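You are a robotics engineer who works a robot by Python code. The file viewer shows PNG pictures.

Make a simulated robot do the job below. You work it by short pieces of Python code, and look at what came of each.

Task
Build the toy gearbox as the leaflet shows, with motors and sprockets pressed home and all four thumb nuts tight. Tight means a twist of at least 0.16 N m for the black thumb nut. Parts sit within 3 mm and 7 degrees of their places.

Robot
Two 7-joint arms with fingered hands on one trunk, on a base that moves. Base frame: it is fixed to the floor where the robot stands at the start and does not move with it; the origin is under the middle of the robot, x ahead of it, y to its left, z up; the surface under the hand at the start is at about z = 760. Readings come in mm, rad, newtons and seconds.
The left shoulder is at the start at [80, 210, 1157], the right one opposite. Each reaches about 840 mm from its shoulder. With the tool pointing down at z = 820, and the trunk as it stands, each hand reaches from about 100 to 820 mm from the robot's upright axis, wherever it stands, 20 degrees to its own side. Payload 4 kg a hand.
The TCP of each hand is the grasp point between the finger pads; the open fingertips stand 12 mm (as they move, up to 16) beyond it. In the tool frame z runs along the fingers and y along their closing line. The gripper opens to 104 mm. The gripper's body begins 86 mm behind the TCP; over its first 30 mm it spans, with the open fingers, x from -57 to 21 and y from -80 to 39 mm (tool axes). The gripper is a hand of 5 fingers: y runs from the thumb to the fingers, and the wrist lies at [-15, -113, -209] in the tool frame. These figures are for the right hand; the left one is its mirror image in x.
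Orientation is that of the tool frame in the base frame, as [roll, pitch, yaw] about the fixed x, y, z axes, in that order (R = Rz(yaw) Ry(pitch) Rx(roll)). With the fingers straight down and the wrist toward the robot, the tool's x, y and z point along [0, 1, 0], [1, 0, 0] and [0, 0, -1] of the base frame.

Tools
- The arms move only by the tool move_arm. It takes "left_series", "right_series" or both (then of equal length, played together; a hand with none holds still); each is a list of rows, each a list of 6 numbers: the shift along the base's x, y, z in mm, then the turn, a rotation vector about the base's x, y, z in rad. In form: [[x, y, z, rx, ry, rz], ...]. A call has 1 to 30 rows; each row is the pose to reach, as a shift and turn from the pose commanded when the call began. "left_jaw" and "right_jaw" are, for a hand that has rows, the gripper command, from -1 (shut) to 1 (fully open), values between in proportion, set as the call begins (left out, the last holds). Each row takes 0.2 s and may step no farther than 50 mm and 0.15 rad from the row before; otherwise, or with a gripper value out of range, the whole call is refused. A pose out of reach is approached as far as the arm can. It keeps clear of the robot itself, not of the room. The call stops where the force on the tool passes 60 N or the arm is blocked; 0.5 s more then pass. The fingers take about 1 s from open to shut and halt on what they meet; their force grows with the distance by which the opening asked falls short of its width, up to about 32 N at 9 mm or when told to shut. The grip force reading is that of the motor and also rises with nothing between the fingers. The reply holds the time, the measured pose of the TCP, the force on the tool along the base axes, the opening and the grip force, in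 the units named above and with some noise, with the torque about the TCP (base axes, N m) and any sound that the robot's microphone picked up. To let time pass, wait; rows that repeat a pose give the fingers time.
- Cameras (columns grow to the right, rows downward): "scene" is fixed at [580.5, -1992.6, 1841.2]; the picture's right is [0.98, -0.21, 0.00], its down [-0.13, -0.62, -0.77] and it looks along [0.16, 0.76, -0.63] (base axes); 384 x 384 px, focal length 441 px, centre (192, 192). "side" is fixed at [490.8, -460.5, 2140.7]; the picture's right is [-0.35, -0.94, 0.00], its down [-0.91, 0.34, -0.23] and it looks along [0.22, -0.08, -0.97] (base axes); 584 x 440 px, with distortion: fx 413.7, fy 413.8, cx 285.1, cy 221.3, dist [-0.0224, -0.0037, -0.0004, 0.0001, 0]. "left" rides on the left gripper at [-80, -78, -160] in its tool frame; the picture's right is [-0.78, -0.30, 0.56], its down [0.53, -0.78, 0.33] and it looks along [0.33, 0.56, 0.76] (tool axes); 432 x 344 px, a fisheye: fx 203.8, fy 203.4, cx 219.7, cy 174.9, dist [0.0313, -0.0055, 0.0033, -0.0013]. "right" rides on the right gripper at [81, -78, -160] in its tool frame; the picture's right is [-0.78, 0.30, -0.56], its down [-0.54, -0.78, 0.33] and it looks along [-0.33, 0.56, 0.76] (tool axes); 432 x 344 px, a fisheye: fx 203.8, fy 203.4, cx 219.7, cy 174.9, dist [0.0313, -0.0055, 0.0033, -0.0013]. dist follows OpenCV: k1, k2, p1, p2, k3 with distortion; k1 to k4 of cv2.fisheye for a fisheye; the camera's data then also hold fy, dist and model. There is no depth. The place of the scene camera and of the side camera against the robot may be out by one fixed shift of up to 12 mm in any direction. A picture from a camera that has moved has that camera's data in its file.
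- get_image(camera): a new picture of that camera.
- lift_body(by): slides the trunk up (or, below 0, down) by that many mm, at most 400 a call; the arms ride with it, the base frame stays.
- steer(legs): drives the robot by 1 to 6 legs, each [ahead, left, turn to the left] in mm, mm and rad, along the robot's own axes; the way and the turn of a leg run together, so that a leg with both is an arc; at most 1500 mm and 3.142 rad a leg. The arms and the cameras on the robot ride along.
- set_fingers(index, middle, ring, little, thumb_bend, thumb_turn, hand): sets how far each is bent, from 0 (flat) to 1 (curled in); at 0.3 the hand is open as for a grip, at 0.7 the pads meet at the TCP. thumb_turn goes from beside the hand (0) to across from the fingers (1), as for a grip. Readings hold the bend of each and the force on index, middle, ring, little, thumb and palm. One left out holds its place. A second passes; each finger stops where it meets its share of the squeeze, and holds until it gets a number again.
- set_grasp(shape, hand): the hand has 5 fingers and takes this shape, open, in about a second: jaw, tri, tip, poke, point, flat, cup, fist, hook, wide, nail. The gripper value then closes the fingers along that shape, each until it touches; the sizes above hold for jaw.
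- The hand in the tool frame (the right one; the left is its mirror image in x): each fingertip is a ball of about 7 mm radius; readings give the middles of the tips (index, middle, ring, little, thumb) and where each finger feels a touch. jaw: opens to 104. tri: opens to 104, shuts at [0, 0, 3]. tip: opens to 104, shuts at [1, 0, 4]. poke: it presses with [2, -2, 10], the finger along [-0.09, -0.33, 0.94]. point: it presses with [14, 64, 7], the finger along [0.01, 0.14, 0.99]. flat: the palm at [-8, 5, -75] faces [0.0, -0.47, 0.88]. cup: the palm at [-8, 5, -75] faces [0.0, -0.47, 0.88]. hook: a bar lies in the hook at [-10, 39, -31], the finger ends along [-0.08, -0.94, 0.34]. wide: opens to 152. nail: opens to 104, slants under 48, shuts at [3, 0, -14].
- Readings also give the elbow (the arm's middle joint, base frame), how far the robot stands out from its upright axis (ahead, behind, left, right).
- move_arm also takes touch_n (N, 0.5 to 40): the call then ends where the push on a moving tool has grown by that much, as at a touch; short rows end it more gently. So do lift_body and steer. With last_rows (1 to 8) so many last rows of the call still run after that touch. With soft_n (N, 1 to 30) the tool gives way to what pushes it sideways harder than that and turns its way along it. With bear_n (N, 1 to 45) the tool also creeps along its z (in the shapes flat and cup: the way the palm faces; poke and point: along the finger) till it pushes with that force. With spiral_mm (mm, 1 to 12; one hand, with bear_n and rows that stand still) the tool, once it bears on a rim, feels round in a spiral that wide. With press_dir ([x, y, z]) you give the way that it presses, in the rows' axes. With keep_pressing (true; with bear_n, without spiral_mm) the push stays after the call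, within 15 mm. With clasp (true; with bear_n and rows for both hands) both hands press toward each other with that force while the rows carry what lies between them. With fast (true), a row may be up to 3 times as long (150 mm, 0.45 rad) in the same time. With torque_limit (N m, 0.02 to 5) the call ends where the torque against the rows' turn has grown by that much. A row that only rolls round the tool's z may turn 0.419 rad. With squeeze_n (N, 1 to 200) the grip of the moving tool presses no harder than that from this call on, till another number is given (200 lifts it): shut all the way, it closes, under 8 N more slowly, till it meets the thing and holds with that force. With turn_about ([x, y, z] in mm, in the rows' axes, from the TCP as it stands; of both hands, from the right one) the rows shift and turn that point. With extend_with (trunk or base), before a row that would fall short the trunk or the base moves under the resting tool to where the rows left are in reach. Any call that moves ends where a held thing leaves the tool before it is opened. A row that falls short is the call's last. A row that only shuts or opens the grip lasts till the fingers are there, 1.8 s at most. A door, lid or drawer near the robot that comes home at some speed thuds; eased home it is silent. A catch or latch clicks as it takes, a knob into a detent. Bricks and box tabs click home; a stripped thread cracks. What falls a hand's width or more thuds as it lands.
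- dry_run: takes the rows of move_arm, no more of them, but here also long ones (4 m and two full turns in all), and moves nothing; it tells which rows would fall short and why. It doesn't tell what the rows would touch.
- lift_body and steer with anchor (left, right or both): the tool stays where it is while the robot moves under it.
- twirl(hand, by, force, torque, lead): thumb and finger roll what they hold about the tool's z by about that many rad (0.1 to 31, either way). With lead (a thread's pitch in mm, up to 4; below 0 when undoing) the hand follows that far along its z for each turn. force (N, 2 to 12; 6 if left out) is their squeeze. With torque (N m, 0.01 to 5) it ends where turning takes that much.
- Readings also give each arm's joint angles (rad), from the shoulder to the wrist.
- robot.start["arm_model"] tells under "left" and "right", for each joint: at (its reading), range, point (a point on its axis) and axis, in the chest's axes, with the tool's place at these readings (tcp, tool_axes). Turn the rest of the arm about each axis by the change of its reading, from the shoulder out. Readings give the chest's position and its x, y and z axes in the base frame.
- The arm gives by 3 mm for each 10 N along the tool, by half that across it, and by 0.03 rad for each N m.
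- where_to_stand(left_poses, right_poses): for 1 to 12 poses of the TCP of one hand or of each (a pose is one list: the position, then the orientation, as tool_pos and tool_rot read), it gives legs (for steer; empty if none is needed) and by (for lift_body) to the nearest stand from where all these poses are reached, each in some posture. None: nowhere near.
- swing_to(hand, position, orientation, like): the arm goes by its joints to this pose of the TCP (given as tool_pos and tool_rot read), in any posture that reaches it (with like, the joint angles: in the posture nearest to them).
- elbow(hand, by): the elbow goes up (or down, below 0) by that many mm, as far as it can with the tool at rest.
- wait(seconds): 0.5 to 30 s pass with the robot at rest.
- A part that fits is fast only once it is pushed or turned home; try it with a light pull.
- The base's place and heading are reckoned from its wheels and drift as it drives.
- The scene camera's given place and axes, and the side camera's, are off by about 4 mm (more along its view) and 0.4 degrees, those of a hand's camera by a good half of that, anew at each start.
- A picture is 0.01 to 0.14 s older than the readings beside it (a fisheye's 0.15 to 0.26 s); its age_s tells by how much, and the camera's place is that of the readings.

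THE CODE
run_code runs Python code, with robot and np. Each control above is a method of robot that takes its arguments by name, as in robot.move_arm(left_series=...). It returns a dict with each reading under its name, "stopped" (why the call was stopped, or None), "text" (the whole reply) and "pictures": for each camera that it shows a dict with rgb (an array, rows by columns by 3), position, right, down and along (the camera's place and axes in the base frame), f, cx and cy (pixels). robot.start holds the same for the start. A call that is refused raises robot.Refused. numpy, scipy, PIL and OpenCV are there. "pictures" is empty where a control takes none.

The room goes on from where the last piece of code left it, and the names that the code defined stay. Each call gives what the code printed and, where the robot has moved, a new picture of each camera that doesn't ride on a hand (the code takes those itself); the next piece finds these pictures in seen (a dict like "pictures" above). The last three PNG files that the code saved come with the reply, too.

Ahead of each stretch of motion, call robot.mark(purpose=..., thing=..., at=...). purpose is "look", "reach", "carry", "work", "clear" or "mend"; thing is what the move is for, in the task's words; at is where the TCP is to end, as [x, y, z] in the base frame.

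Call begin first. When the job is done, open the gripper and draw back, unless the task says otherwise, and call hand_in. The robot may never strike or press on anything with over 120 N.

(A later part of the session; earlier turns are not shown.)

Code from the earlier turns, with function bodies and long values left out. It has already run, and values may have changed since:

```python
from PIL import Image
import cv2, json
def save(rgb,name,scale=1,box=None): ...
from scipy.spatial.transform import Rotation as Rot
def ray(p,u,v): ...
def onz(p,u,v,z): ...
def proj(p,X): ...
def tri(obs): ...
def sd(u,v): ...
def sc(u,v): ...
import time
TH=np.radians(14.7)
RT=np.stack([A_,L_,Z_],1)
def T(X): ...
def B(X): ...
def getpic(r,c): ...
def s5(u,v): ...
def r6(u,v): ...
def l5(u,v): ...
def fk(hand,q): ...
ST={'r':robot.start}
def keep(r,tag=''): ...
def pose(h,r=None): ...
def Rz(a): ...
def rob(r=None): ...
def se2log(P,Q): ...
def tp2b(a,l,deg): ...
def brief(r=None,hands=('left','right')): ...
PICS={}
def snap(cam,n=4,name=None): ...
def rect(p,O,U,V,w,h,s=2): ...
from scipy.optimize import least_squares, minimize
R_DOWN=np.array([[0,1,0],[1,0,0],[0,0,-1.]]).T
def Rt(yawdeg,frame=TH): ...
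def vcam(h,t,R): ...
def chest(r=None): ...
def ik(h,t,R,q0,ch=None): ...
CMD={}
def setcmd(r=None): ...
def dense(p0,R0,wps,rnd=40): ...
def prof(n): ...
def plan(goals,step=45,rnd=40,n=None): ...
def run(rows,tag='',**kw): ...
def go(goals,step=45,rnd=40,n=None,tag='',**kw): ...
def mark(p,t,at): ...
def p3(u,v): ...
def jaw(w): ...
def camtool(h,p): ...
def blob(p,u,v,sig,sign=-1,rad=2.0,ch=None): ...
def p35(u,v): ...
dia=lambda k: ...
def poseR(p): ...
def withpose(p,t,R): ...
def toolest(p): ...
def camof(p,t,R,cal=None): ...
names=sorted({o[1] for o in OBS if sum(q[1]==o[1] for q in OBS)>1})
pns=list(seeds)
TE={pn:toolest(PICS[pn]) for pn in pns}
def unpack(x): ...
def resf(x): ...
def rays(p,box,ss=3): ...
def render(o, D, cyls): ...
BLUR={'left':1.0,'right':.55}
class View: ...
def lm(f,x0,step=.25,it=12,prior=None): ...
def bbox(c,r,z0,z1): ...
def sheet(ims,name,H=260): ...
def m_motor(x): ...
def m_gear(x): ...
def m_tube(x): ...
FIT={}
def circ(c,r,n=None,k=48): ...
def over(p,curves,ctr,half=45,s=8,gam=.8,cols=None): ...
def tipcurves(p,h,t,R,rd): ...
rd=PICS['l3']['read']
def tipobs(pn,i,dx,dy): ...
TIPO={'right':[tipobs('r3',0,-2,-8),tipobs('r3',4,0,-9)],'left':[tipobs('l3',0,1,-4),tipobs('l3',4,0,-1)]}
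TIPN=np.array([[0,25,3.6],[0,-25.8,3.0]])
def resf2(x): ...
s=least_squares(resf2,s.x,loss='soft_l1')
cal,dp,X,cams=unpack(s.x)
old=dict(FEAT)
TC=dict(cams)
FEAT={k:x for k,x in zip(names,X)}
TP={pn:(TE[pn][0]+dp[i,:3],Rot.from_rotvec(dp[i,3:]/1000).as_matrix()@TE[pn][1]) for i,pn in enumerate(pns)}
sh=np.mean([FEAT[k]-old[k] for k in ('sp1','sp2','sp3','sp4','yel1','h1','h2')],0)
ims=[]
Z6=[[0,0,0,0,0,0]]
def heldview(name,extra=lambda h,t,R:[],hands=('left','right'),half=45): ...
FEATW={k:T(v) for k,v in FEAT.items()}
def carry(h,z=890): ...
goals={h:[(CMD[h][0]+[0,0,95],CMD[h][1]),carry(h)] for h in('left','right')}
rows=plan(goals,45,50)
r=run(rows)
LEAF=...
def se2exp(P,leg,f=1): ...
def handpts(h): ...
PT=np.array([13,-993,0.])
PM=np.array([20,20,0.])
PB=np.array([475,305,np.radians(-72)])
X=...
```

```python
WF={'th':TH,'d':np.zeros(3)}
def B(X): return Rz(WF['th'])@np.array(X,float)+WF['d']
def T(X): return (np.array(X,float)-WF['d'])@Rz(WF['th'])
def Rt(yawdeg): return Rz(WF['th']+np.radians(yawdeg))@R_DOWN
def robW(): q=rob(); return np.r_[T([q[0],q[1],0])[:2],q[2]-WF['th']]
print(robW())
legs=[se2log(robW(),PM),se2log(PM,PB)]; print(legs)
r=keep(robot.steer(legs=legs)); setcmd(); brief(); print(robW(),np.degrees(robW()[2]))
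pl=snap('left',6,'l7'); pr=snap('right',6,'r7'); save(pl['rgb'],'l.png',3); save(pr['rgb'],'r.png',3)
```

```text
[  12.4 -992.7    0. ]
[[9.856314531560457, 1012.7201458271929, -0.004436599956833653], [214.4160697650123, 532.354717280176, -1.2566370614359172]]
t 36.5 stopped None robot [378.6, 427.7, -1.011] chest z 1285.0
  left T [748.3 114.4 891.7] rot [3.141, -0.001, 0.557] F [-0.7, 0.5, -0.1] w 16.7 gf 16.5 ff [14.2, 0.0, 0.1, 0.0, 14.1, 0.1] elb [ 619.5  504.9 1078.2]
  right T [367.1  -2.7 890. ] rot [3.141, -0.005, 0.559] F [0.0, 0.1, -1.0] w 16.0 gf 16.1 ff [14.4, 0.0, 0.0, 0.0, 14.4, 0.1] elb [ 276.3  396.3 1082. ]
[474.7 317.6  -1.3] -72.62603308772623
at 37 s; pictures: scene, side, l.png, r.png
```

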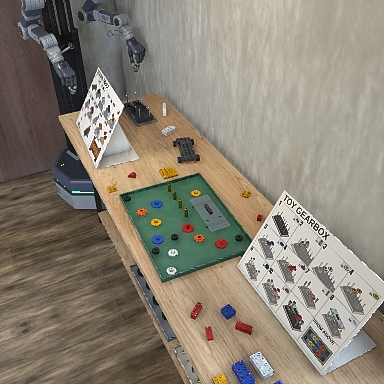

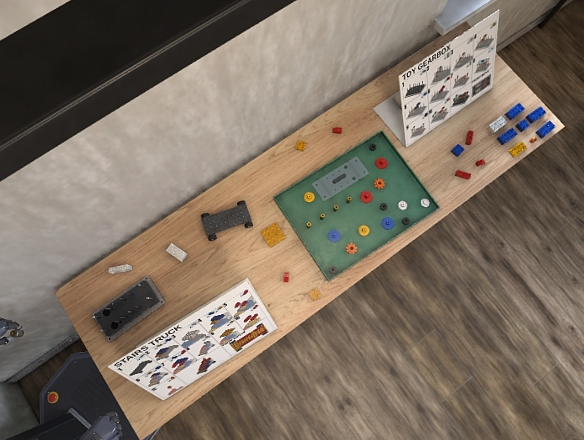

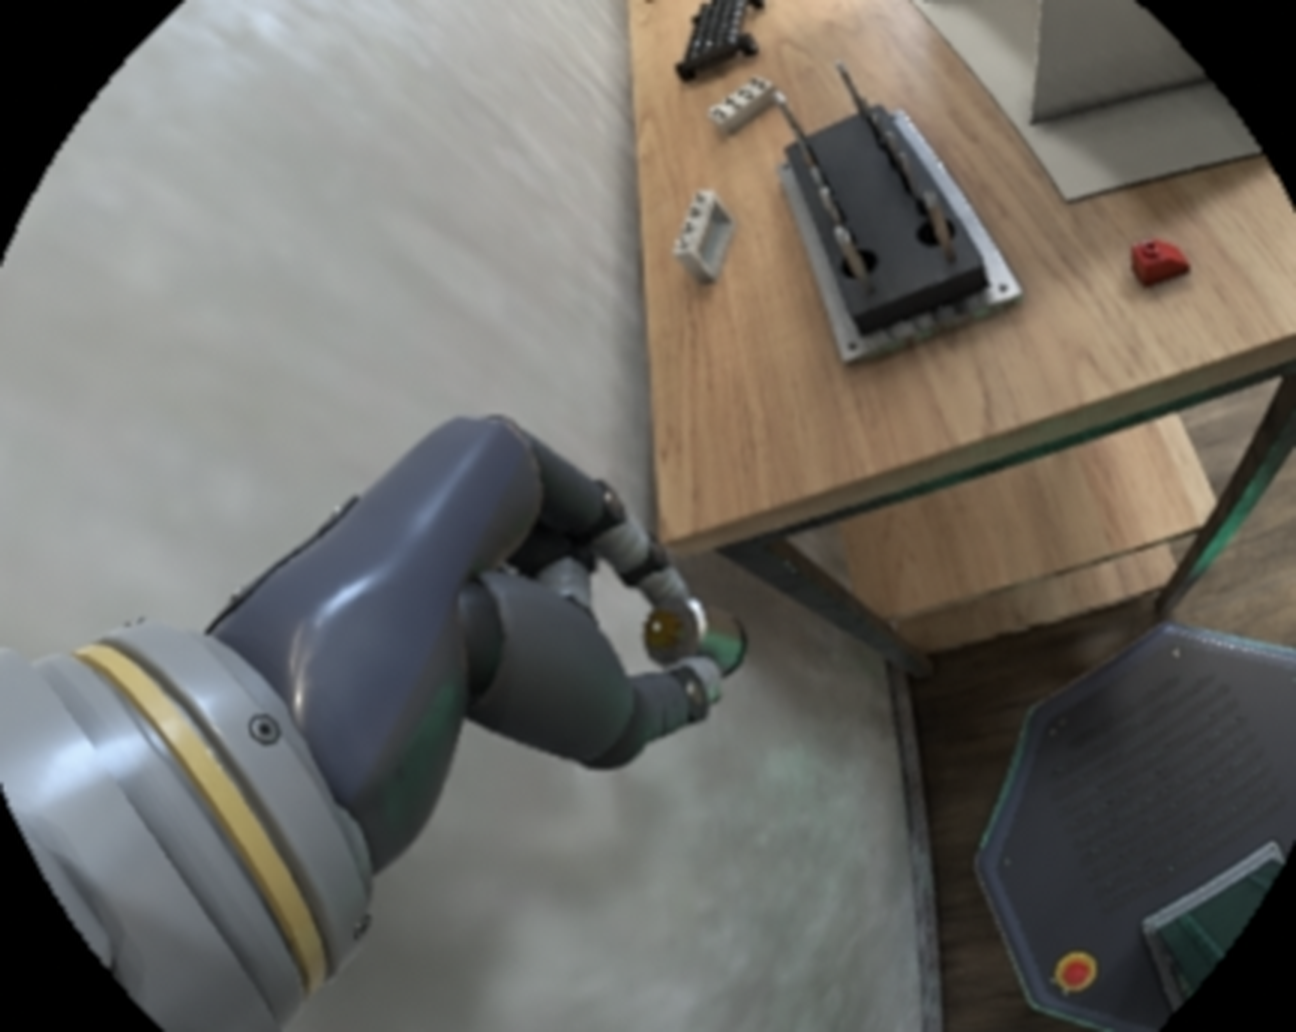

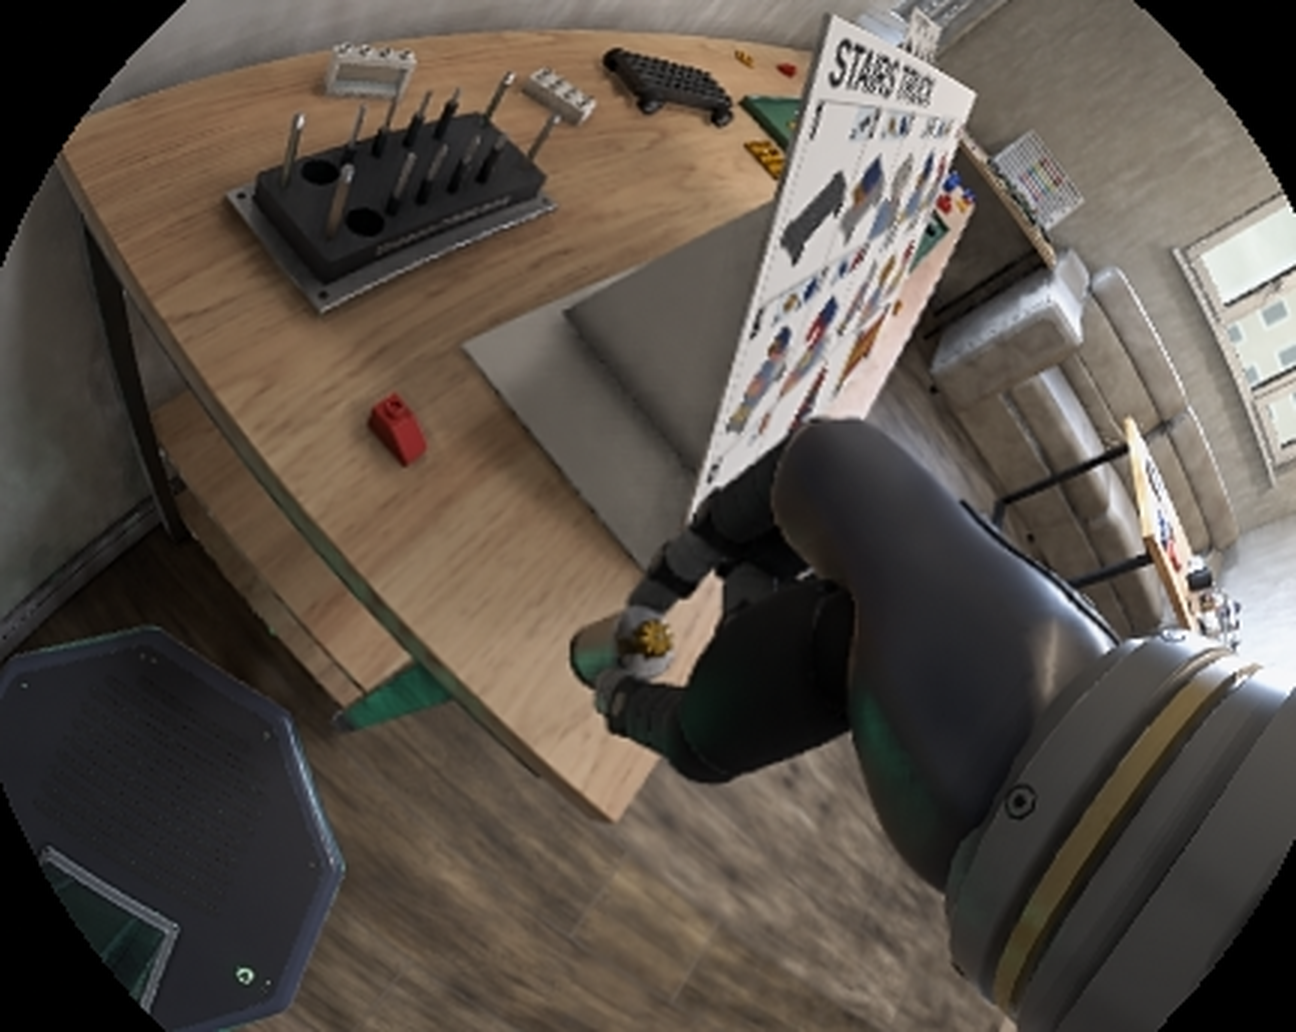

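```python
def zoom(p,box,s,name=None,gam=.7):
    im=Image.fromarray((np.clip(np.asarray(p['rgb'])/255.,0,1)**gam*255).astype(np.uint8)).crop(box); im=im.resize((im.width*s,im.height*s),Image.BICUBIC)
    if name: im.save(name)
    return np.array(im)
def zp(box,s): return lambda u,v:(box[0]+(u+.5)/s-.5,box[1]+(v+.5)/s-.5)
zoom(PICS['l7'],(250,15,350,125),11,'l.png'); zoom(PICS['r7'],(70,18,195,110),12,'r.png')
def cam(p): return camof(p,*toolest(p))
cl,cr=cam(PICS['l7']),cam(PICS['r7'])
for n,a,b in [('screwNL',(1003,288),(323,294)),('screwFL',(852,346),(240,196)),('studFL',(840,232),(299,120)),('studNL',(930,200),(346,172)),('studFR',(780,98),(509,77)),('studNR',(841,67),(556,119)),('sockF',(858,262),(320,171)),('sockN',(936,232),(365,221)),('table',(665,548),(62,152)),('foot',(1066,200),(463,346))]:
    X,e=tri([(cl,*p3(*a)),(cr,*p3(*b))]); print(n,T(X),round(e[0],1))
print('leafTop',T(onz(cr,*p3(829,14),1020)))
```

```text
screwNL [593.5 -68.  769.1] 0.3
screwFL [687.9 -66.1 768.8] 0.6
studFL [665.5 -84.1 835.9] 1.0
studNL [616.4 -83.9 834.7] 0.4
studFR [ 667.2 -248.8  835.7] 0.8
studNR [ 618.5 -253.7  834.5] 0.5
sockF [ 666.  -108.   789.2] 0.4
sockN [ 616.1 -108.7  788.5] 0.3
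table [849.1   3.2 726.8] 2.5
foot [ 525.5 -125.2  759.9] 0.2
leafTop [ 493.8 -152.5 1020. ]
at 37 s; pictures: l.png, r.png
```

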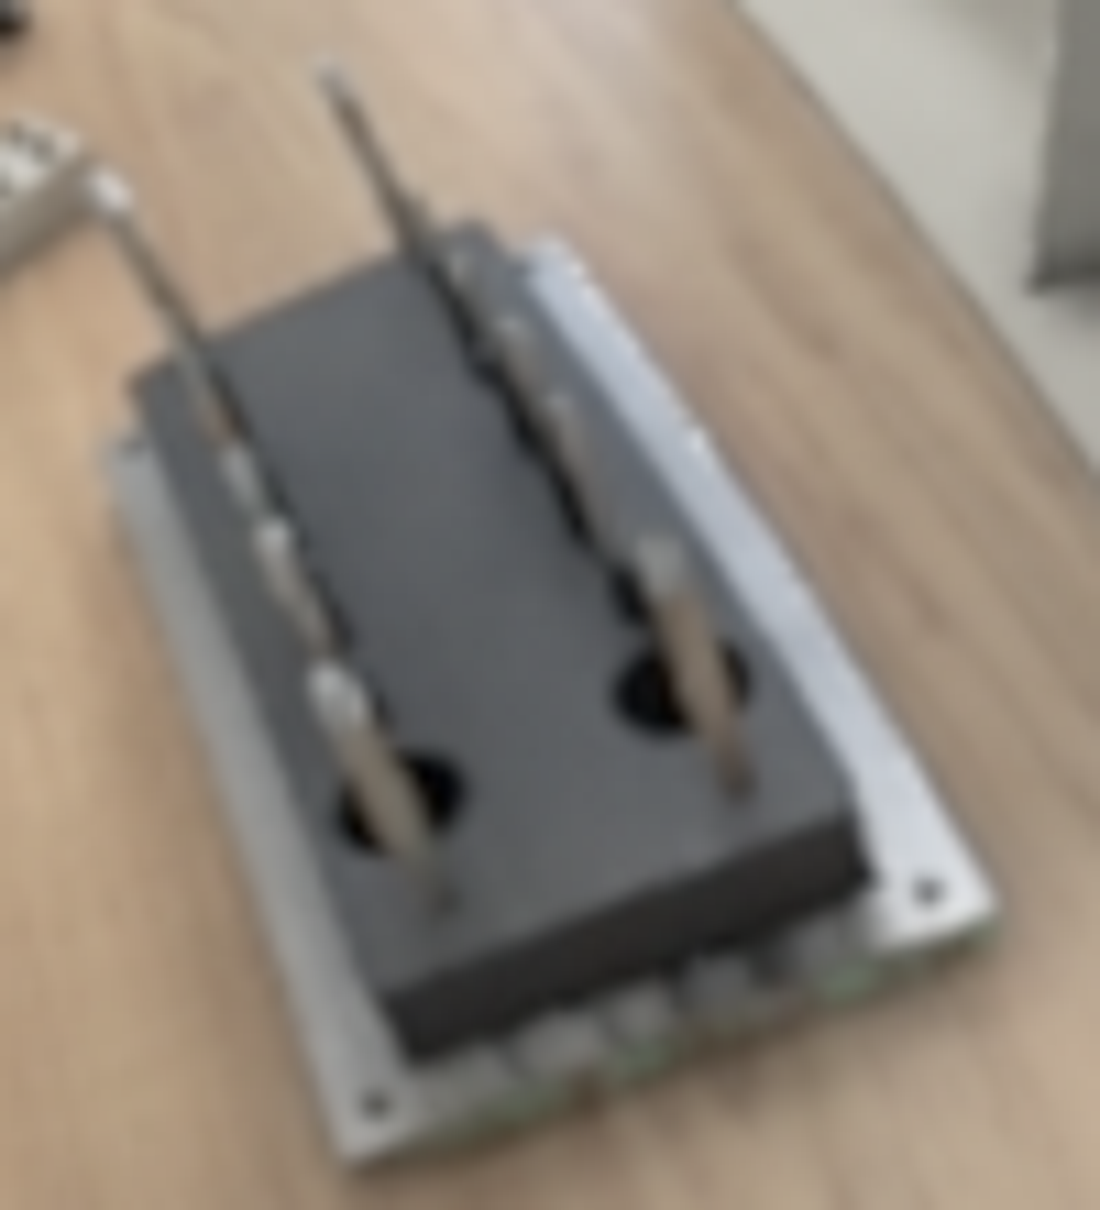

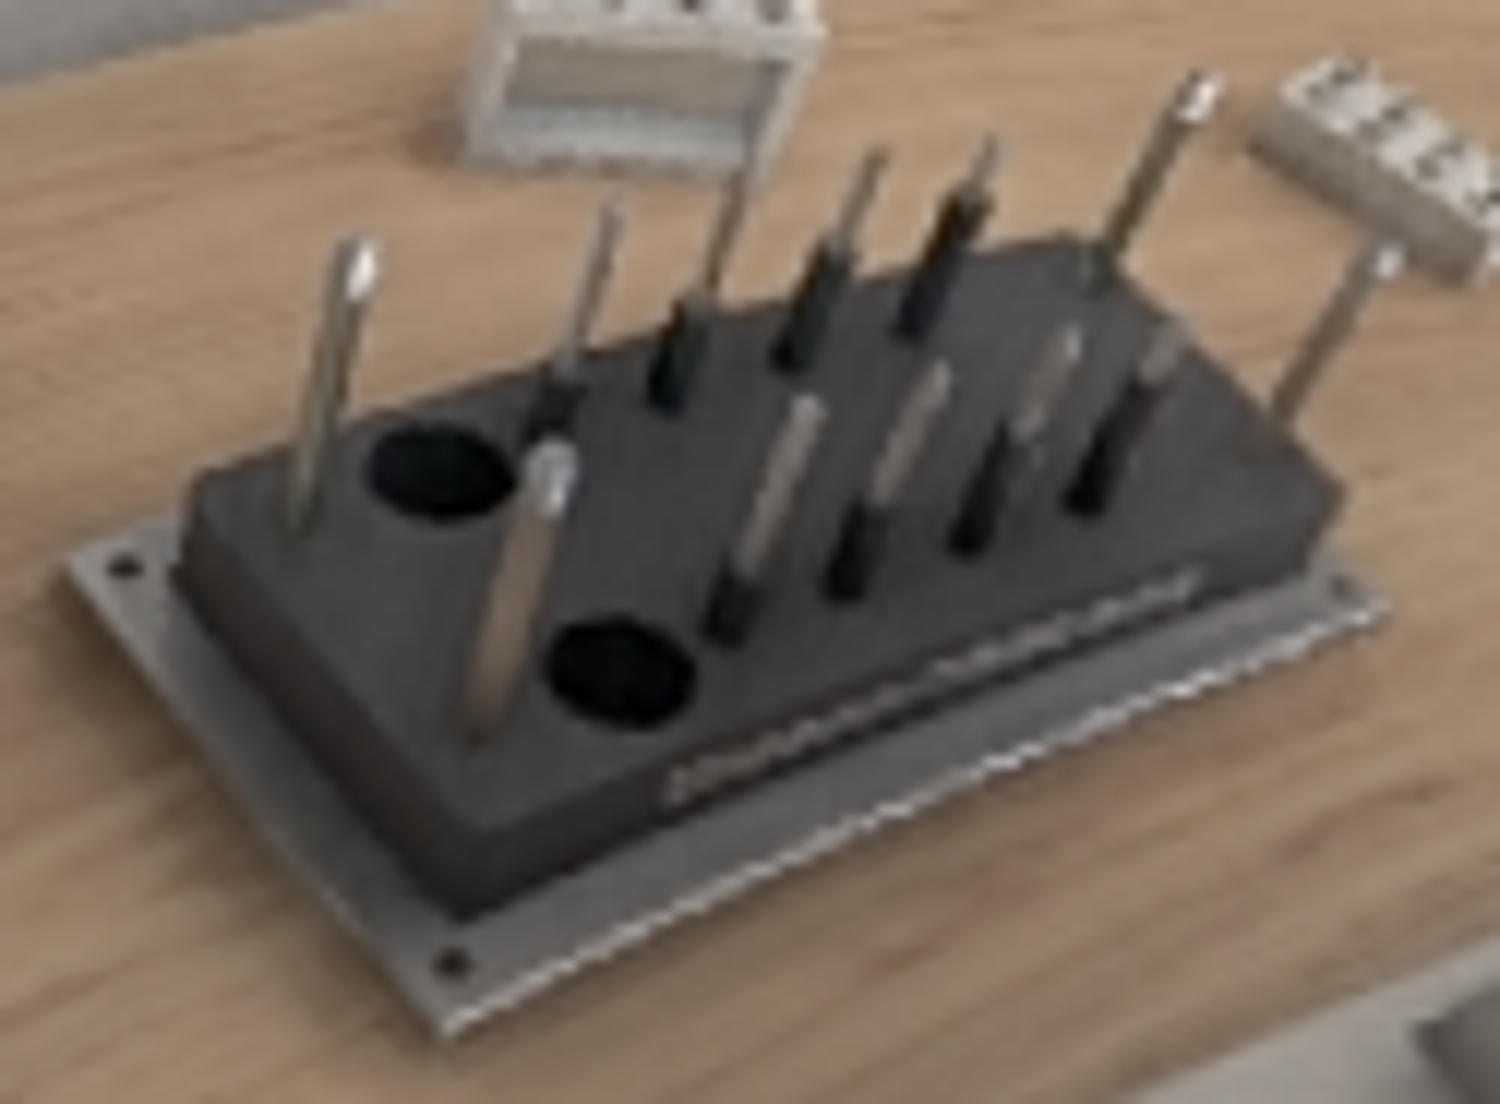

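```python
TT=np.linspace(0,2*np.pi,28,endpoint=False); UC=np.stack([np.cos(TT),np.sin(TT),0*TT],1)
def cylp(c,z0,z1,r,ls,lt,rh=0,lh=None,R=None,r1=None):
    c=np.array([c[0],c[1],c[2] if len(c)>2 else 0.]); R=np.eye(3) if R is None else R
    f=lambda rr,z:(UC*rr+[0,0,z])@R.T+c
    r1=r if r1 is None else r1
    out=[('h',np.r_[f(r,z0),f(r1,z1)],ls),('p',f(r1,z1),lt)]
    if rh>0: out.append(('p',f(rh,z1),lh))
    return out
def dpoly(P,k=8):
    P=np.array(P,float); return np.concatenate([P[i]+(P[(i+1)%len(P)]-P[i])*np.arange(k)[:,None]/k for i in range(len(P))])
def boxp(o,a0,a1,l0,l1,z0,z1,nm):
    out=[]
    if o[0]<a0: out.append(('p',dpoly([[a0,l0,z0],[a0,l1,z0],[a0,l1,z1],[a0,l0,z1]]),nm+'a'))
    if o[0]>a1: out.append(('p',dpoly([[a1,l0,z0],[a1,l1,z0],[a1,l1,z1],[a1,l0,z1]]),nm+'a'))
    if o[1]<l0: out.append(('p',dpoly([[a0,l0,z0],[a1,l0,z0],[a1,l0,z1],[a0,l0,z1]]),nm+'l'))
    if o[1]>l1: out.append(('p',dpoly([[a0,l1,z0],[a1,l1,z0],[a1,l1,z1],[a0,l1,z1]]),nm+'l'))
    out.append(('p',dpoly([[a0,l0,z1],[a1,l0,z1],[a1,l1,z1],[a0,l1,z1]]),nm+'t')); return out
class PV:
    def __init__(s,p,box,W=None,ss=6,hp=.85):
        s.box=box=(max(0,int(box[0])),max(0,int(box[1])),min(432,int(box[2])),min(344,int(box[3]))); s.ss=ss; s.cam=p['cam']; s.hp=hp
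        s.I=(255*(np.clip(np.asarray(p['rgb'],np.float32),0,255)/255)**.7)[box[1]:box[3],box[0]:box[2]].astype(np.float32); s.h,s.w=s.I.shape[:2]
        s.W=(np.ones((344,432)) if W is None else W)[box[1]:box[3],box[0]:box[2]].astype(np.float32)
        s.Wb=cv2.GaussianBlur(s.W,(0,0),3)+1e-3
        s.idx=((np.arange(s.h*ss)//ss)[:,None]*s.w+(np.arange(s.w*ss)//ss)[None]).ravel(); s.Y=s.HP(s.I)
    def HP(s,A):
        if not s.hp: return (A*s.W[...,None]).reshape(-1,A.shape[2])
        lo=cv2.GaussianBlur(A*s.W[...,None],(0,0),3).reshape(A.shape)/s.Wb[...,None]
        return ((A-s.hp*lo)*s.W[...,None]).reshape(-1,A.shape[2])
    def fit(s,c,prims,img=False):
        cv=np.zeros((s.h*s.ss,s.w*s.ss),np.uint8); labs={'bg':0}
        uv=proj(c,np.concatenate([q[1] for q in prims])); uv=np.round(((uv-s.box[:2]+.5)*s.ss-.5)*16).astype(np.int32); k=0
        for ty,P,l in prims:
            q=uv[k:k+len(P)]; k+=len(P)
            if ty=='h': q=cv2.convexHull(q)
            cv2.fillPoly(cv,[q.reshape(-1,1,2)],labs.setdefault(l,len(labs)),8,4)
        n=len(labs); A=np.bincount(s.idx*n+cv.ravel(),minlength=s.h*s.w*n).reshape(s.h,s.w,n).astype(np.float32)/s.ss**2
        A=A[...,A.sum((0,1))>0]
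        A=cv2.GaussianBlur(np.ascontiguousarray(A),(0,0),BLUR[s.cam]).reshape(A.shape); Ah=s.HP(A)
        co=np.linalg.solve((Ah.T@Ah).astype(float)+1e-2*np.eye(Ah.shape[1]),(Ah.T@s.Y).astype(float)+1e-2*100).astype(np.float32)
        return A@co if img else (Ah@co-s.Y).ravel()
A0,LS=680.,-92.
BM=dict(zt=789.,zf=768.,hw=42.,l1=14.,l0=-182.,fw=52.,f1=23.,f0=-191.,sw=47.2,s1=17.5,s0=-185.5,row=24.75,sock=-24.6,rs=12.3,x0=-44.6,x1=-68.8,x2=-95.8,x3=-122.8,st=-167.7,p0=13.,p1=19.5,p2=26.,p3=32.,za=42.,zs=49.,rp=3.7,ra=2.,rst=3.)
def baseprims(o,m=None,extra=()):
    m=m or BM; zt=m['zt']
    out=boxp(o,A0-m['fw'],A0+m['fw'],LS+m['f0'],LS+m['f1'],760,m['zf'],'f')
    for sa in(-1,1):
        for l in(m['s0'],m['s1']): out.append(('p',UC*2.2+[A0+sa*m['sw'],LS+l,m['zf']+.5],'screw'))
    out+=boxp(o,A0-m['hw'],A0+m['hw'],LS+m['l0'],LS+m['l1'],m['zf'],zt,'b'); its=[]
    for sa in(-1,1):
        a=A0+sa*m['row']; out.append(('p',UC*m['rs']+[a,LS+m['sock'],zt],'sock'))
        for i in range(4):
            c=(a,LS+m['x%d'%i]); its.append((c,cylp(c,zt,zt+m['p%d'%i],m['rp'],'post','post')+cylp(c,zt+m['p%d'%i],zt+m['za'],m['ra'],'ax%d%d'%(sa,i),'axt')))
        for j,l in enumerate((0,m['st'])):
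            c=(a,LS+l); its.append((c,cylp(c,zt,zt+m['zs']-7,m['rst'],'st%d%d'%(sa,j),'stt')+cylp(c,zt+m['zs']-7,zt+m['zs'],m['rst'],'sts%d%d'%(sa,j),'stt')))
    its.sort(key=lambda q:-np.hypot(q[0][0]-o[0],q[0][1]-o[1]))
    for c,pp in its: out+=pp
    return out+list(extra)
def toW(c,th,d):
    t,R=poseR(c); return withpose(c,(t-d)@Rz(th),Rz(th).T@R)
def pert(c,x,about=None):
    t,R=poseR(c); Q=Rot.from_rotvec(np.array(x[3:6])/1000).as_matrix(); a=t if about is None else np.array(about,float)
    return withpose(c,a+Q@(t-a)+x[:3],Q@R)
def se2fit(Xw,Xo):
    Xw=np.array(Xw,float)[:,:2]; Xo=np.array(Xo,float)[:,:2]; a=Xw-Xw.mean(0); b=Xo-Xo.mean(0)
    th=np.arctan2((a[:,0]*b[:,1]-a[:,1]*b[:,0]).sum(),(a*b).sum()); return th,np.r_[Xo.mean(0)-Rz(th)[:2,:2]@Xw.mean(0),0]
L0=dict(robot.start['pictures']['left'],cam='left',read=robot.start); c0=cam(L0)
z9=zp((250,50),9)
print([ (onz(c0,*z9(*q),z)@RT).round(1) for q,z in [((162,818),768.5),((455,1056),768.5),((1010,403),768.5),((318,695),789),((488,811),789)]])
th0,d0=se2fit([[A0+47.2,LS+17.5],[A0-47.2,LS+17.5],[A0-47.2,LS-185.5]],[onz(c0,*z9(*q),768.5) for q in [(162,818),(455,1056),(1010,403)]])
z12=zp((70,18),12)
th7,d7=se2fit([[A0+47.2,LS+17.5],[A0-47.2,LS+17.5],[A0-47.2,LS-185.5]],[onz(cr,*z12(*q),768.5) for q in [(124,566),(451,963),(1341,586)]])
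print(np.degrees(th0),d0,np.degrees(th7),d7)
CW=[toW(c0,th0,d0),toW(cl,th7,d7),toW(cr,th7,d7)]
def roi(c,pad=3,grow=5):
    m=np.zeros((344,432),np.uint8)
    for ty,P,l in baseprims(c['position']): cv2.fillPoly(m,[cv2.convexHull(proj(c,P).round().astype(np.int32))],1)
    m=cv2.dilate(m,np.ones((2*grow+1,)*2,np.uint8)); yy,xx=np.nonzero(m); return (xx.min()-pad,yy.min()-pad,xx.max()+pad,yy.max()+pad),m.astype(float)
VV=[PV(c,*roi(c,grow=3),ss=5) for c in CW]
t0=time.time(); VV[2].fit(CW[2],baseprims(CW[2]['position'])); print(time.time()-t0)
sheet([x for v,c in zip(VV,CW) for x in (v.I,v.fit(c,baseprims(c['position']),True))],'fit.png',520)
```

```text
[array([723.6, -73.5, 768.5]), array([628.7, -75.4, 768.5]), array([ 632.5, -274.5,  768.5]), array([ 701. , -113.9,  789. ]), array([ 651. , -115.3,  789. ])]
15.52460629586322 [-2.4 -9.4  0. ] 15.493310806181954 [-38.1 -11.    0. ]
0.03145790100097656
at 37 s; pictures: fit.png
```

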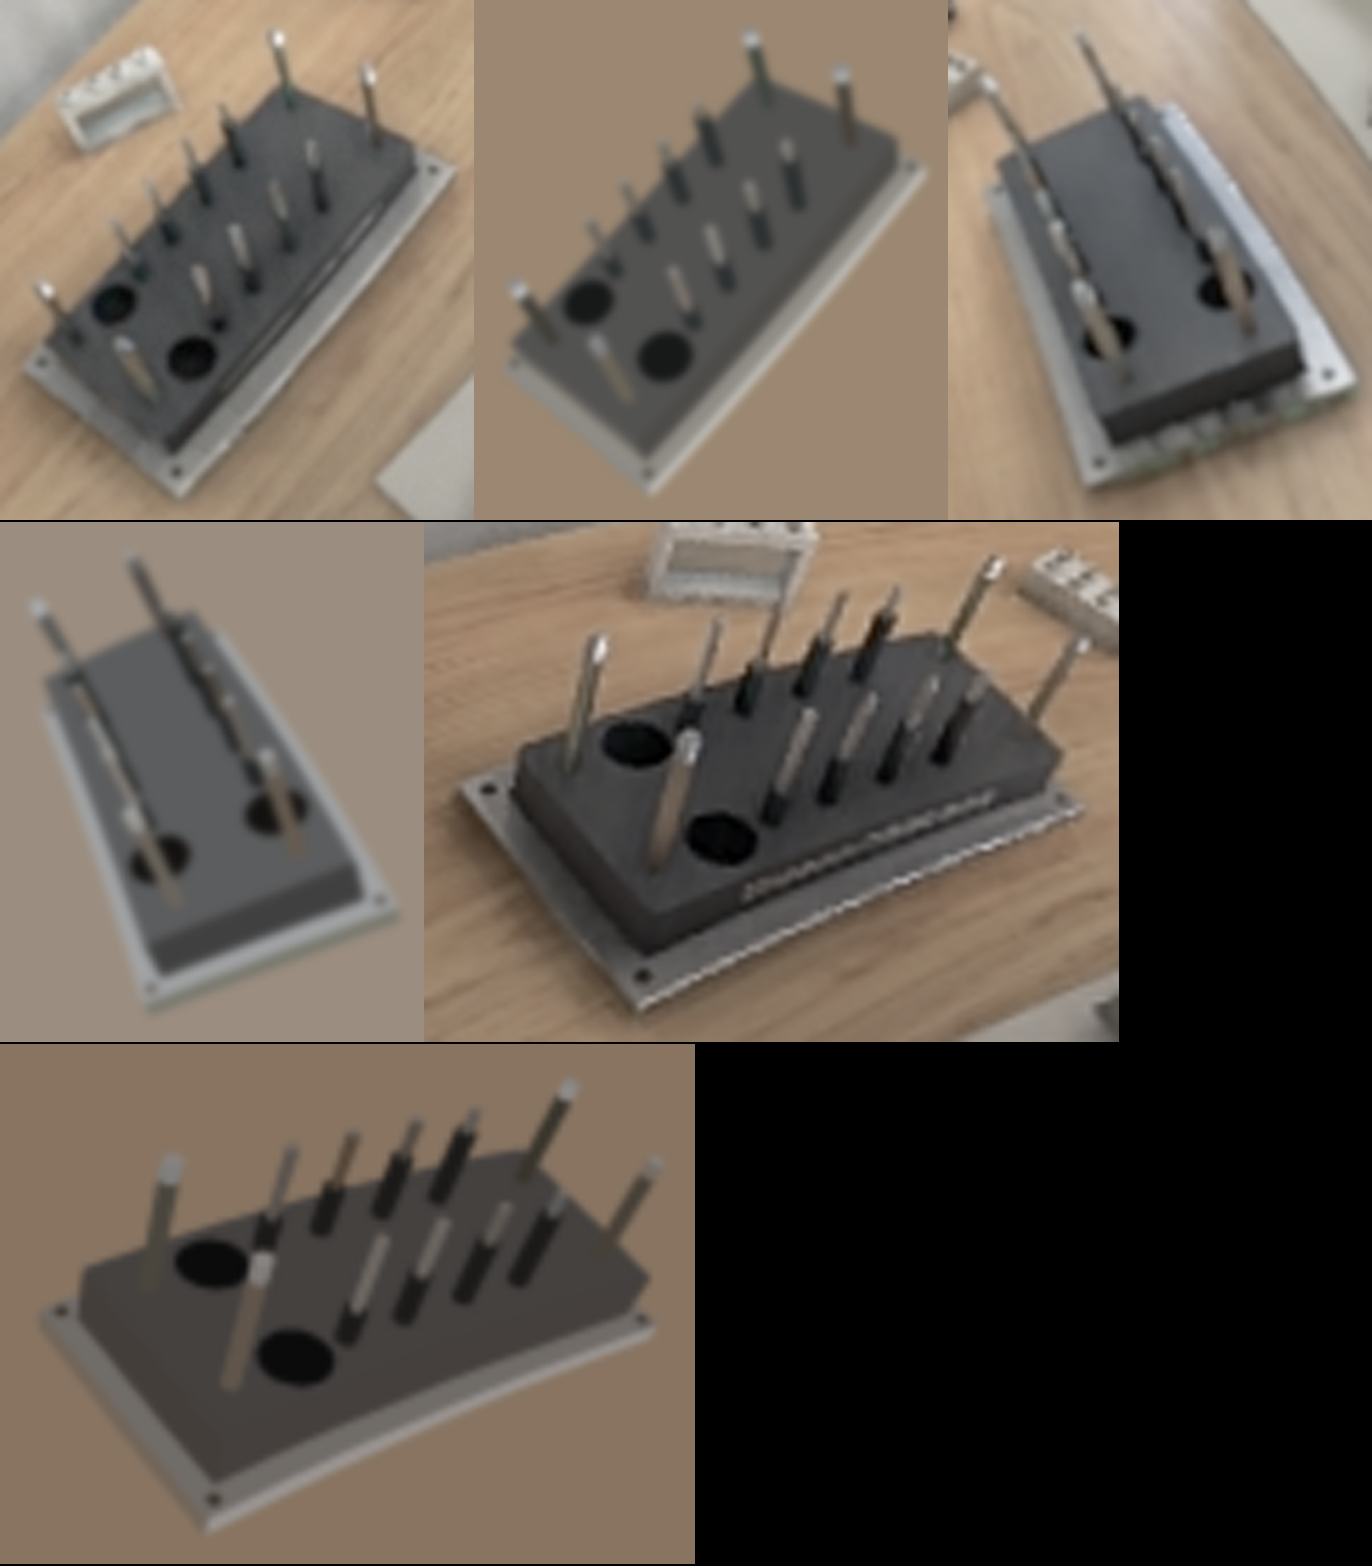

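```python
def rob_(r,c=12.): return np.sign(r)*np.sqrt(2*c*c*(np.sqrt(1+(r/c)**2)-1))
def lm2(fs,deps,x0,step,prior,it=10,xs=None,sig=40.):
    # fs: list of residual functions; deps: list of index lists
    x=np.array(x0,float); xs=x.copy() if xs is None else np.array(xs,float); lam=1e-3; prior=np.array(prior,float); step=np.broadcast_to(step,x.shape)
    ev=lambda x:[rob_(f(x)) for f in fs]; cost=lambda rs,x:sum(float(r@r) for r in rs)+np.sum(((x-xs)/prior*sig)**2)
    rs=ev(x); c=cost(rs,x)
    for i in range(it):
        H=np.diag((sig/prior)**2); g=(x-xs)*(sig/prior)**2
        for f,dd,r in zip(fs,deps,rs):
            dd=list(dd); J=[]
            for k in dd:
                e=np.zeros(len(x)); e[k]=step[k]; J.append((rob_(f(x+e))-rob_(f(x-e)))/(2*step[k]))
            J=np.array(J,float); H[np.ix_(dd,dd)]+=J@J.T; g[dd]+=J@r
        ok=False
        for k in range(5):
            dx=-np.linalg.solve(H+lam*np.diag(np.diag(H)),g); r2=ev(x+dx); c2=cost(r2,x+dx)
            if c2<c:
                r3=ev(x+1.8*dx); c3=cost(r3,x+1.8*dx)
                if c3<c2: dx=1.8*dx; r2=r3; c2=c3
                x=x+dx; rs=r2; c=c2; lam/=5; ok=True; break
            lam=max(lam*10,.01)
        if not ok or np.abs(dx/step).max()<.08: break
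    return x,[float(np.sqrt(np.mean(r*r))) for r in rs],sig*np.sqrt(np.diag(np.linalg.inv(H)))
CTR=np.array([A0,-150,800.])
def fitbase(CW,VV,keys,it=8,extras=None):
    n=len(keys)
    def mk(i):
        def f(x):
            m=dict(BM,**dict(zip(keys,x[:n]))); c=pert(CW[i],x[n+6*i:n+6*i+6],CTR)
            return VV[i].fit(c,baseprims(c['position'],m,extras[i] if extras else ()))
        return f
    x0=np.r_[[BM[k] for k in keys],np.zeros(6*len(CW))]
    x,e,sd=lm2([mk(i) for i in range(len(CW))],[list(range(n))+list(range(n+6*i,n+6*i+6)) for i in range(len(CW))],x0,np.r_[[.3]*n,[.3,.3,.3,2,2,2]*len(CW)],np.r_[[3.]*n,[4,4,1,2,2,15]*len(CW)],it=it)
    return dict(zip(keys,x[:n])),x[n:].reshape(-1,6),e,sd
t0=time.time()
keys=['zt','zf','hw','l1','l0','fw','f1','f0','sw','s1','s0','sock','rs','x0','x1','x2','x3','p0','p1','p2','p3','za','zs','rp','ra','rst']
m,dx,e,sd=fitbase(CW,VV,keys); print({k:round(v,1) for k,v in m.items()}); print(dx,e,time.time()-t0); print(sd)
BM.update(m); CW=[pert(c,x,CTR) for c,x in zip(CW,dx)]
sheet([x for v,c in zip(VV[1:],CW[1:]) for x in (v.I,v.fit(c,baseprims(c['position']),True))],'fit.png',520)
```

```text
{'zt': np.float64(786.1), 'zf': np.float64(765.4), 'hw': np.float64(41.5), 'l1': np.float64(12.7), 'l0': np.float64(-179.1), 'fw': np.float64(53.0), 'f1': np.float64(25.6), 'f0': np.float64(-191.4), 'sw': np.float64(47.1), 's1': np.float64(15.4), 's0': np.float64(-184.3), 'sock': np.float64(-25.1), 'rs': np.float64(11.3), 'x0': np.float64(-44.5), 'x1': np.float64(-68.5), 'x2': np.float64(-95.4), 'x3': np.float64(-122.2), 'p0': np.float64(12.6), 'p1': np.float64(18.6), 'p2': np.float64(23.7), 'p3': np.float64(30.1), 'za': np.float64(45.2), 'zs': np.float64(50.7), 'rp': np.float64(3.5), 'ra': np.float64(1.6), 'rst': np.float64(2.6)}
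[[-0.6 -0.3 -0.8 -0.4  1.1 -4.2]
 [ 0.5  0.6 -1.7 -1.2  0.4 -1.3]
 [ 0.3 -0.2 -2.  -4.1  1.5 -8.5]] [4.117034912109375, 6.198495864868164, 6.045568943023682] 15.64470887184143
[0.4 0.4 0.1 0.2 0.3 0.2 0.2 0.3 0.3 0.4 1.1 0.2 0.1 0.3 0.2 0.3 0.2 0.5 0.5 0.5 0.5 0.4 0.3 0.1 0.1 0.1 0.2 0.2 0.4 1.4 1.5 1.4 0.1 0.4 0.4 1.4 1.4 1.2 0.1
 0.2 0.4 1.2 1.3 1.1]
at 37 s; pictures: fit.png
```

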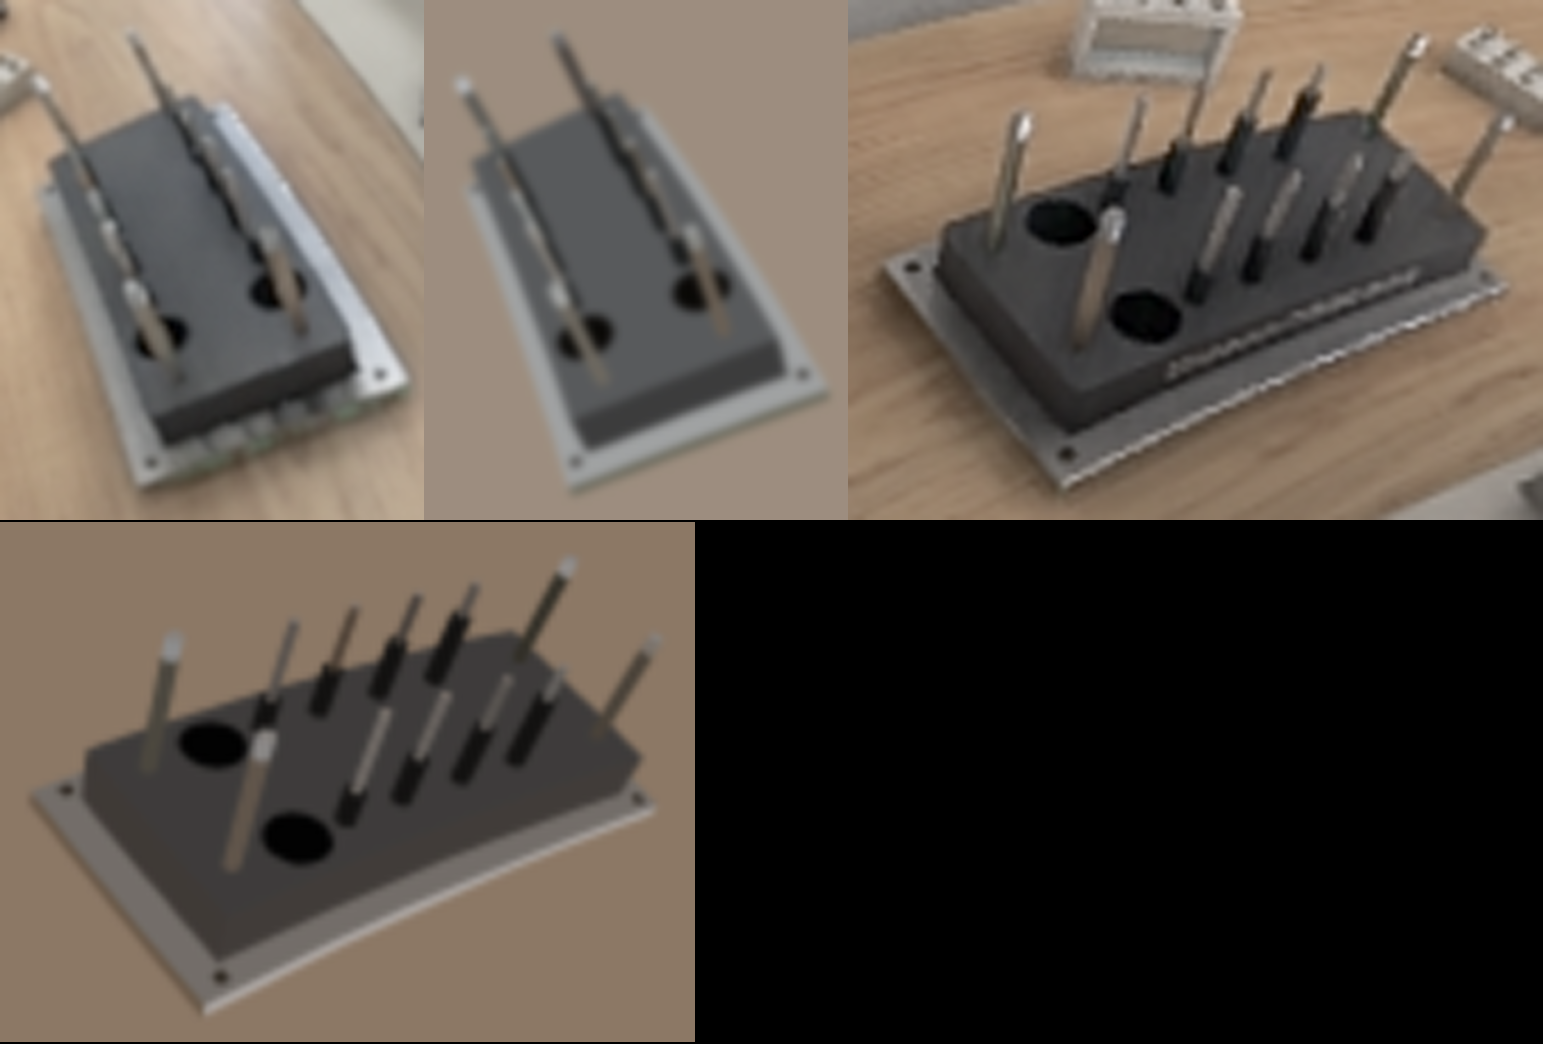

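```python
BM={k:float(v) for k,v in BM.items()}; BM['zt']+=1.5; BM['zf']+=1.5; ZTAB=761.5
def baseprims(o,m=None,extra=(),items=()):
    m=m or BM; zt=m['zt']
    out=boxp(o,A0-m['fw'],A0+m['fw'],LS+m['f0'],LS+m['f1'],ZTAB,m['zf'],'f')
    for sa in(-1,1):
        for l in(m['s0'],m['s1']): out.append(('p',UC*2.2+[A0+sa*m['sw'],LS+l,m['zf']+.5],'screw'))
    out+=boxp(o,A0-m['hw'],A0+m['hw'],LS+m['l0'],LS+m['l1'],m['zf'],zt,'b'); its=[]
    for sa in(-1,1):
        a=A0+sa*m['row']; out.append(('p',UC*m['rs']+[a,LS+m['sock'],zt],'sock'))
        for i in range(4):
            c=(a,LS+m['x%d'%i]); its.append((c,cylp(c,zt,zt+m['p%d'%i],m['rp'],'post','post')+cylp(c,zt+m['p%d'%i],zt+m['za'],m['ra'],'ax%d%d'%(sa,i),'axt')))
        for j,l in enumerate((0,m['st'])):
            c=(a,LS+l); its.append((c,cylp(c,zt,zt+m['zs']-7,m['rst'],'st%d%d'%(sa,j),'stt')+cylp(c,zt+m['zs']-7,zt+m['zs'],m['rst'],'sts%d%d'%(sa,j),'stt')))
    its+=list(items)
    its.sort(key=lambda q:-np.hypot(q[0][0]-o[0],q[0][1]-o[1]))
    for c,pp in its: out+=pp
    return out+list(extra)
CW=[pert(c,[0,0,1.5,0,0,0]) for c in CW]
def setWF(pairs):
    # pairs: (camera in world, camera in odom)
    th=np.mean([Rot.from_matrix(poseR(o)[1]@poseR(w)[1].T).as_rotvec()[2] for w,o in pairs]); ds=[]
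    for w,o in pairs:
        tw,Rw=poseR(w); to,Ro=poseR(o); ds.append(to+Ro@Rw.T@(WF.get('ref',CTR)-tw)-Rz(th)@WF.get('ref',CTR))
    WF['th']=th; WF['d']=np.mean(ds,0)*[1,1,0]; return np.array(ds)
print(setWF([(CW[1],cl),(CW[2],cr)]),np.degrees(WF['th']),robW(),np.degrees(robW()[2]))
t0_,R0_=poseR(CW[0]); t1_,R1_=poseR(c0); cvt=lambda Xt:(R0_@R1_.T@(RT@np.array(Xt,float)-t1_)+t0_)
print('leaflet',[cvt(x).round() for x in ([375,-120,763],[526,-128,1020],[504,-555,1020],[350,-540,763])],'wall',cvt([875,0,900]),cvt([875,400,900]))
LEAF=np.array([cvt(x) for x in LEAF])
t,R=TP['l3']
for n,a,b in [('midDIP',(697,712),(645,103)),('idxPIP',(702,565),(738,120)),('idxDIP',(745,630),(680,158)),('thumbIP',(815,848),(557,162))]:
    X,e=tri([(TC['l3'],*p35(*a)),(TC['r3'],*p35(*b))]); print(n,R.T@(X-t),round(e[0],1))
for n,b,x in [('lowest curled',(640,117),8),('mid PIP',(665,120),20)]:
    o,d=ray(TC['r3'],*p35(*b)); o=R.T@(o-t); d=R.T@d; print(n,o+d*(x-o[0])/d[0])
ims=[rect(TC['r3'],t+R@[x,-70,-100],R[:,1],R[:,2],150,120,5) for x in (0,12)]
for im in ims:
    im[::50]=255; im[:,::50]=255
sheet([255*(i/255)**.6 for i in ims],'fit.png',600)
```

```text
[[-38.3 -15.1   0.2]
 [-38.3 -14.3   0.5]] 15.77372901785457 [521.4 312.4  -1.3] -73.6997621055808
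leaflet [array([ 378., -116.,  764.]), array([ 529., -127., 1021.]), array([ 499., -553., 1021.]), array([ 345., -535.,  764.])] wall [879.8  -5.3 900.4] [887.3 394.7 900.3]
midDIP [  1.4   0.7 -33.1] 0.2
idxPIP [-14.5  33.  -38. ] 0.4
idxDIP [ -6.4  28.4 -11.1] 0.5
thumbIP [ -9.6 -37.9 -19.2] 0.5
lowest curled [  8.   11.3 -20.9]
mid PIP [20.  42.7 -8.7]
at 37 s; pictures: fit.png
```

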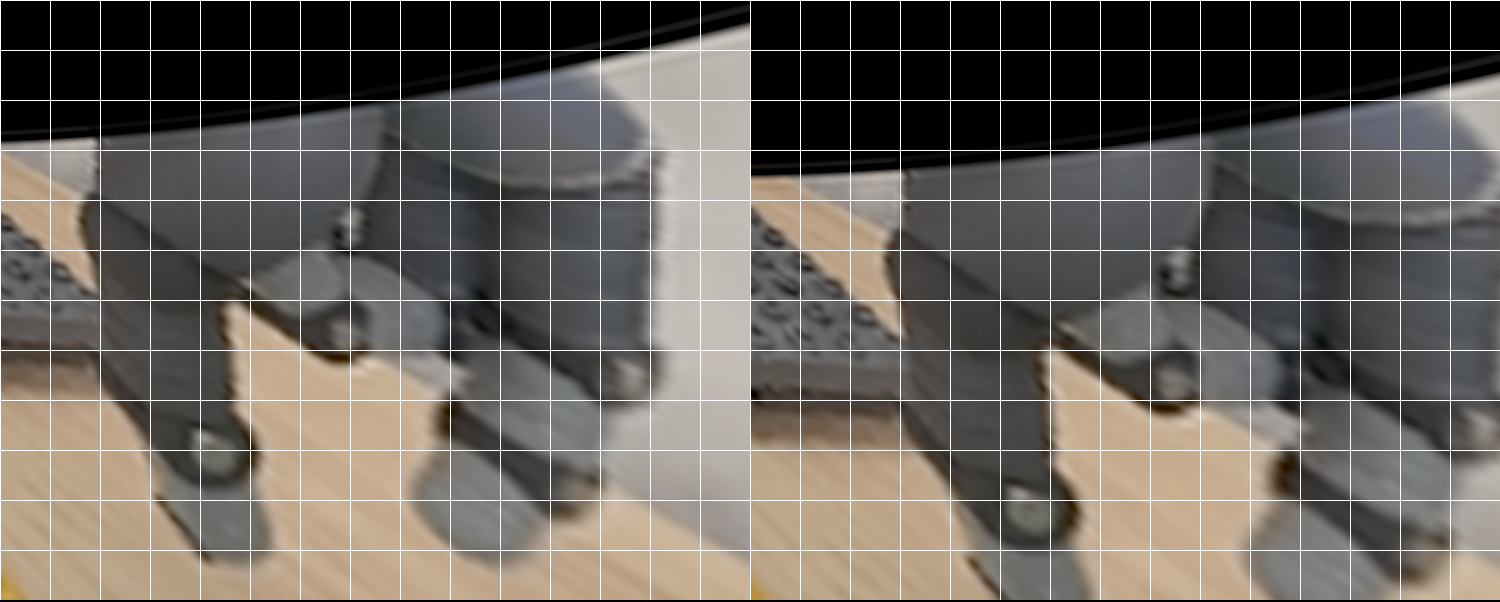

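```python
def armpts(h,P,t,R):
    # P: joint points (odom)
    sh,el,wr=P[1],P[3],P[5]
    pts=[np.r_[sh+(el-sh)*u,55] for u in np.linspace(0,1,6)]+[np.r_[el+(wr-el)*u,52-8*u] for u in np.linspace(0,1,10)]
    hp=handpts(h); return np.r_[np.array(pts),np.c_[t+hp[:,:3]@R.T,hp[:,3]]]
def check(rows,verbose=True):
    S={}
    for h in('left','right'):
        q=np.array(ST['r'][h+'_joint angles']); rr=rows.get(h,np.zeros((1,6))); S[h]=[]; worst=np.full(3,1e9); emax=0
        for row in rr:
            t=CMD[h][0]+row[:3]; R=Rot.from_rotvec(row[3:]).as_matrix()@CMD[h][1]
            q,e,P=ik(h,t,R,q); emax=max(emax,e); X=armpts(h,P,t,R); X[:,:3]=T(X[:,:3]); S[h].append(X)
            worst=np.minimum(worst,[(np.linalg.norm(X[:,None,:3]-LEAF[None],axis=2).min(1)-X[:,3]).min(),(880-X[:,0]-X[:,3]).min(),(X[:16,2]-X[:16,3]).min()-760])
        if h in rows and verbose: print(h,'leaf/wall/table',worst,'ik',round(emax,1),'elbow',T(P[3]))
    n=max(len(v) for v in S.values()); dm=1e9
    for i in range(n):
        a=S['left'][min(i,len(S['left'])-1)]; b=S['right'][min(i,len(S['right'])-1)]
        dm=min(dm,(np.linalg.norm(a[:,None,:3]-b[None,:,:3],axis=2)-a[:,None,3]-b[None,:,3]).min())
    if verbose: print('arm-arm',round(dm))
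    return dm
def site(name,sa):
    l={'sock':BM['sock'],'white':BM['x0'],'yellow':BM['x1'],'blue':BM['x2'],'red':BM['x3'],'stud0':0,'stud1':BM['st']}[name]
    return np.array([A0+sa*BM['row'],LS+l,BM['zt']])
print(T(CMD['right'][0]),T(CMD['left'][0]))
rows=plan({'right':[(B([590,-15,895]),Rt(-58)),(B(site('sock',1)+[0,0,92]),Rt(-48))]},40,60); check(rows)
print(robot.dry_run(right_series=rows['right'].tolist())['text'][:100])
```

```text
[407.8  -5.9 890. ] [791.2 104.1 891.7]
right leaf/wall/table [ 44.  126.5 170.1] ik 0.0 elbow [ 353.9   74.1 1004.5]
arm-arm 51
every row is in reach
right fingertips at the last pose, as now bent (base frame): [[685.0, 57.0, 87
at 37 s; pictures: scene, side
```

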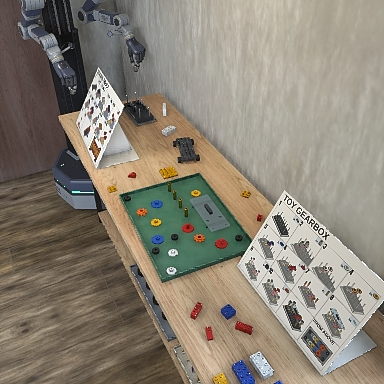

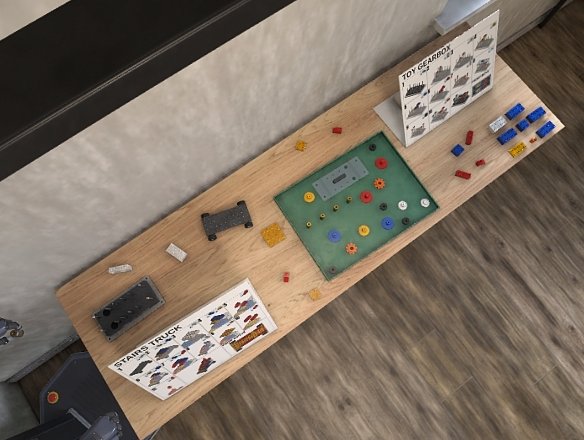

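```python
mark('carry','motor',B(site('sock',1)+[0,0,20]))
r=run(rows); brief()
pl=snap('left',6,'l8'); pr=snap('right',6,'r8')
zoom(pl,(220,0,380,130),7,'l.png'); zoom(pr,(110,140,290,320),7,'r.png')
```

```text
t 39.6 stopped None robot [378.8, 427.7, -1.011] chest z 1285.3
  left T [792.9 103.5 890.9] rot [3.14, 0.002, 0.56] F [-0.2, 0.7, -0.2] w 16.7 gf 16.4 ff [15.1, 0.1, 0.0, 0.0, 15.1, 0.0] elb [ 669.7  497.  1078.2]
  right T [ 707.2 -119.2  878.7] rot [3.138, -0.004, 1.006] F [0.0, 0.0, 0.2] w 16.0 gf 15.8 ff [14.6, 0.0, 0.1, 0.1, 14.6, 0.1] elb [ 346.7   63.6 1011.5]
at 40 s; pictures: scene, side, l.png, r.png
```

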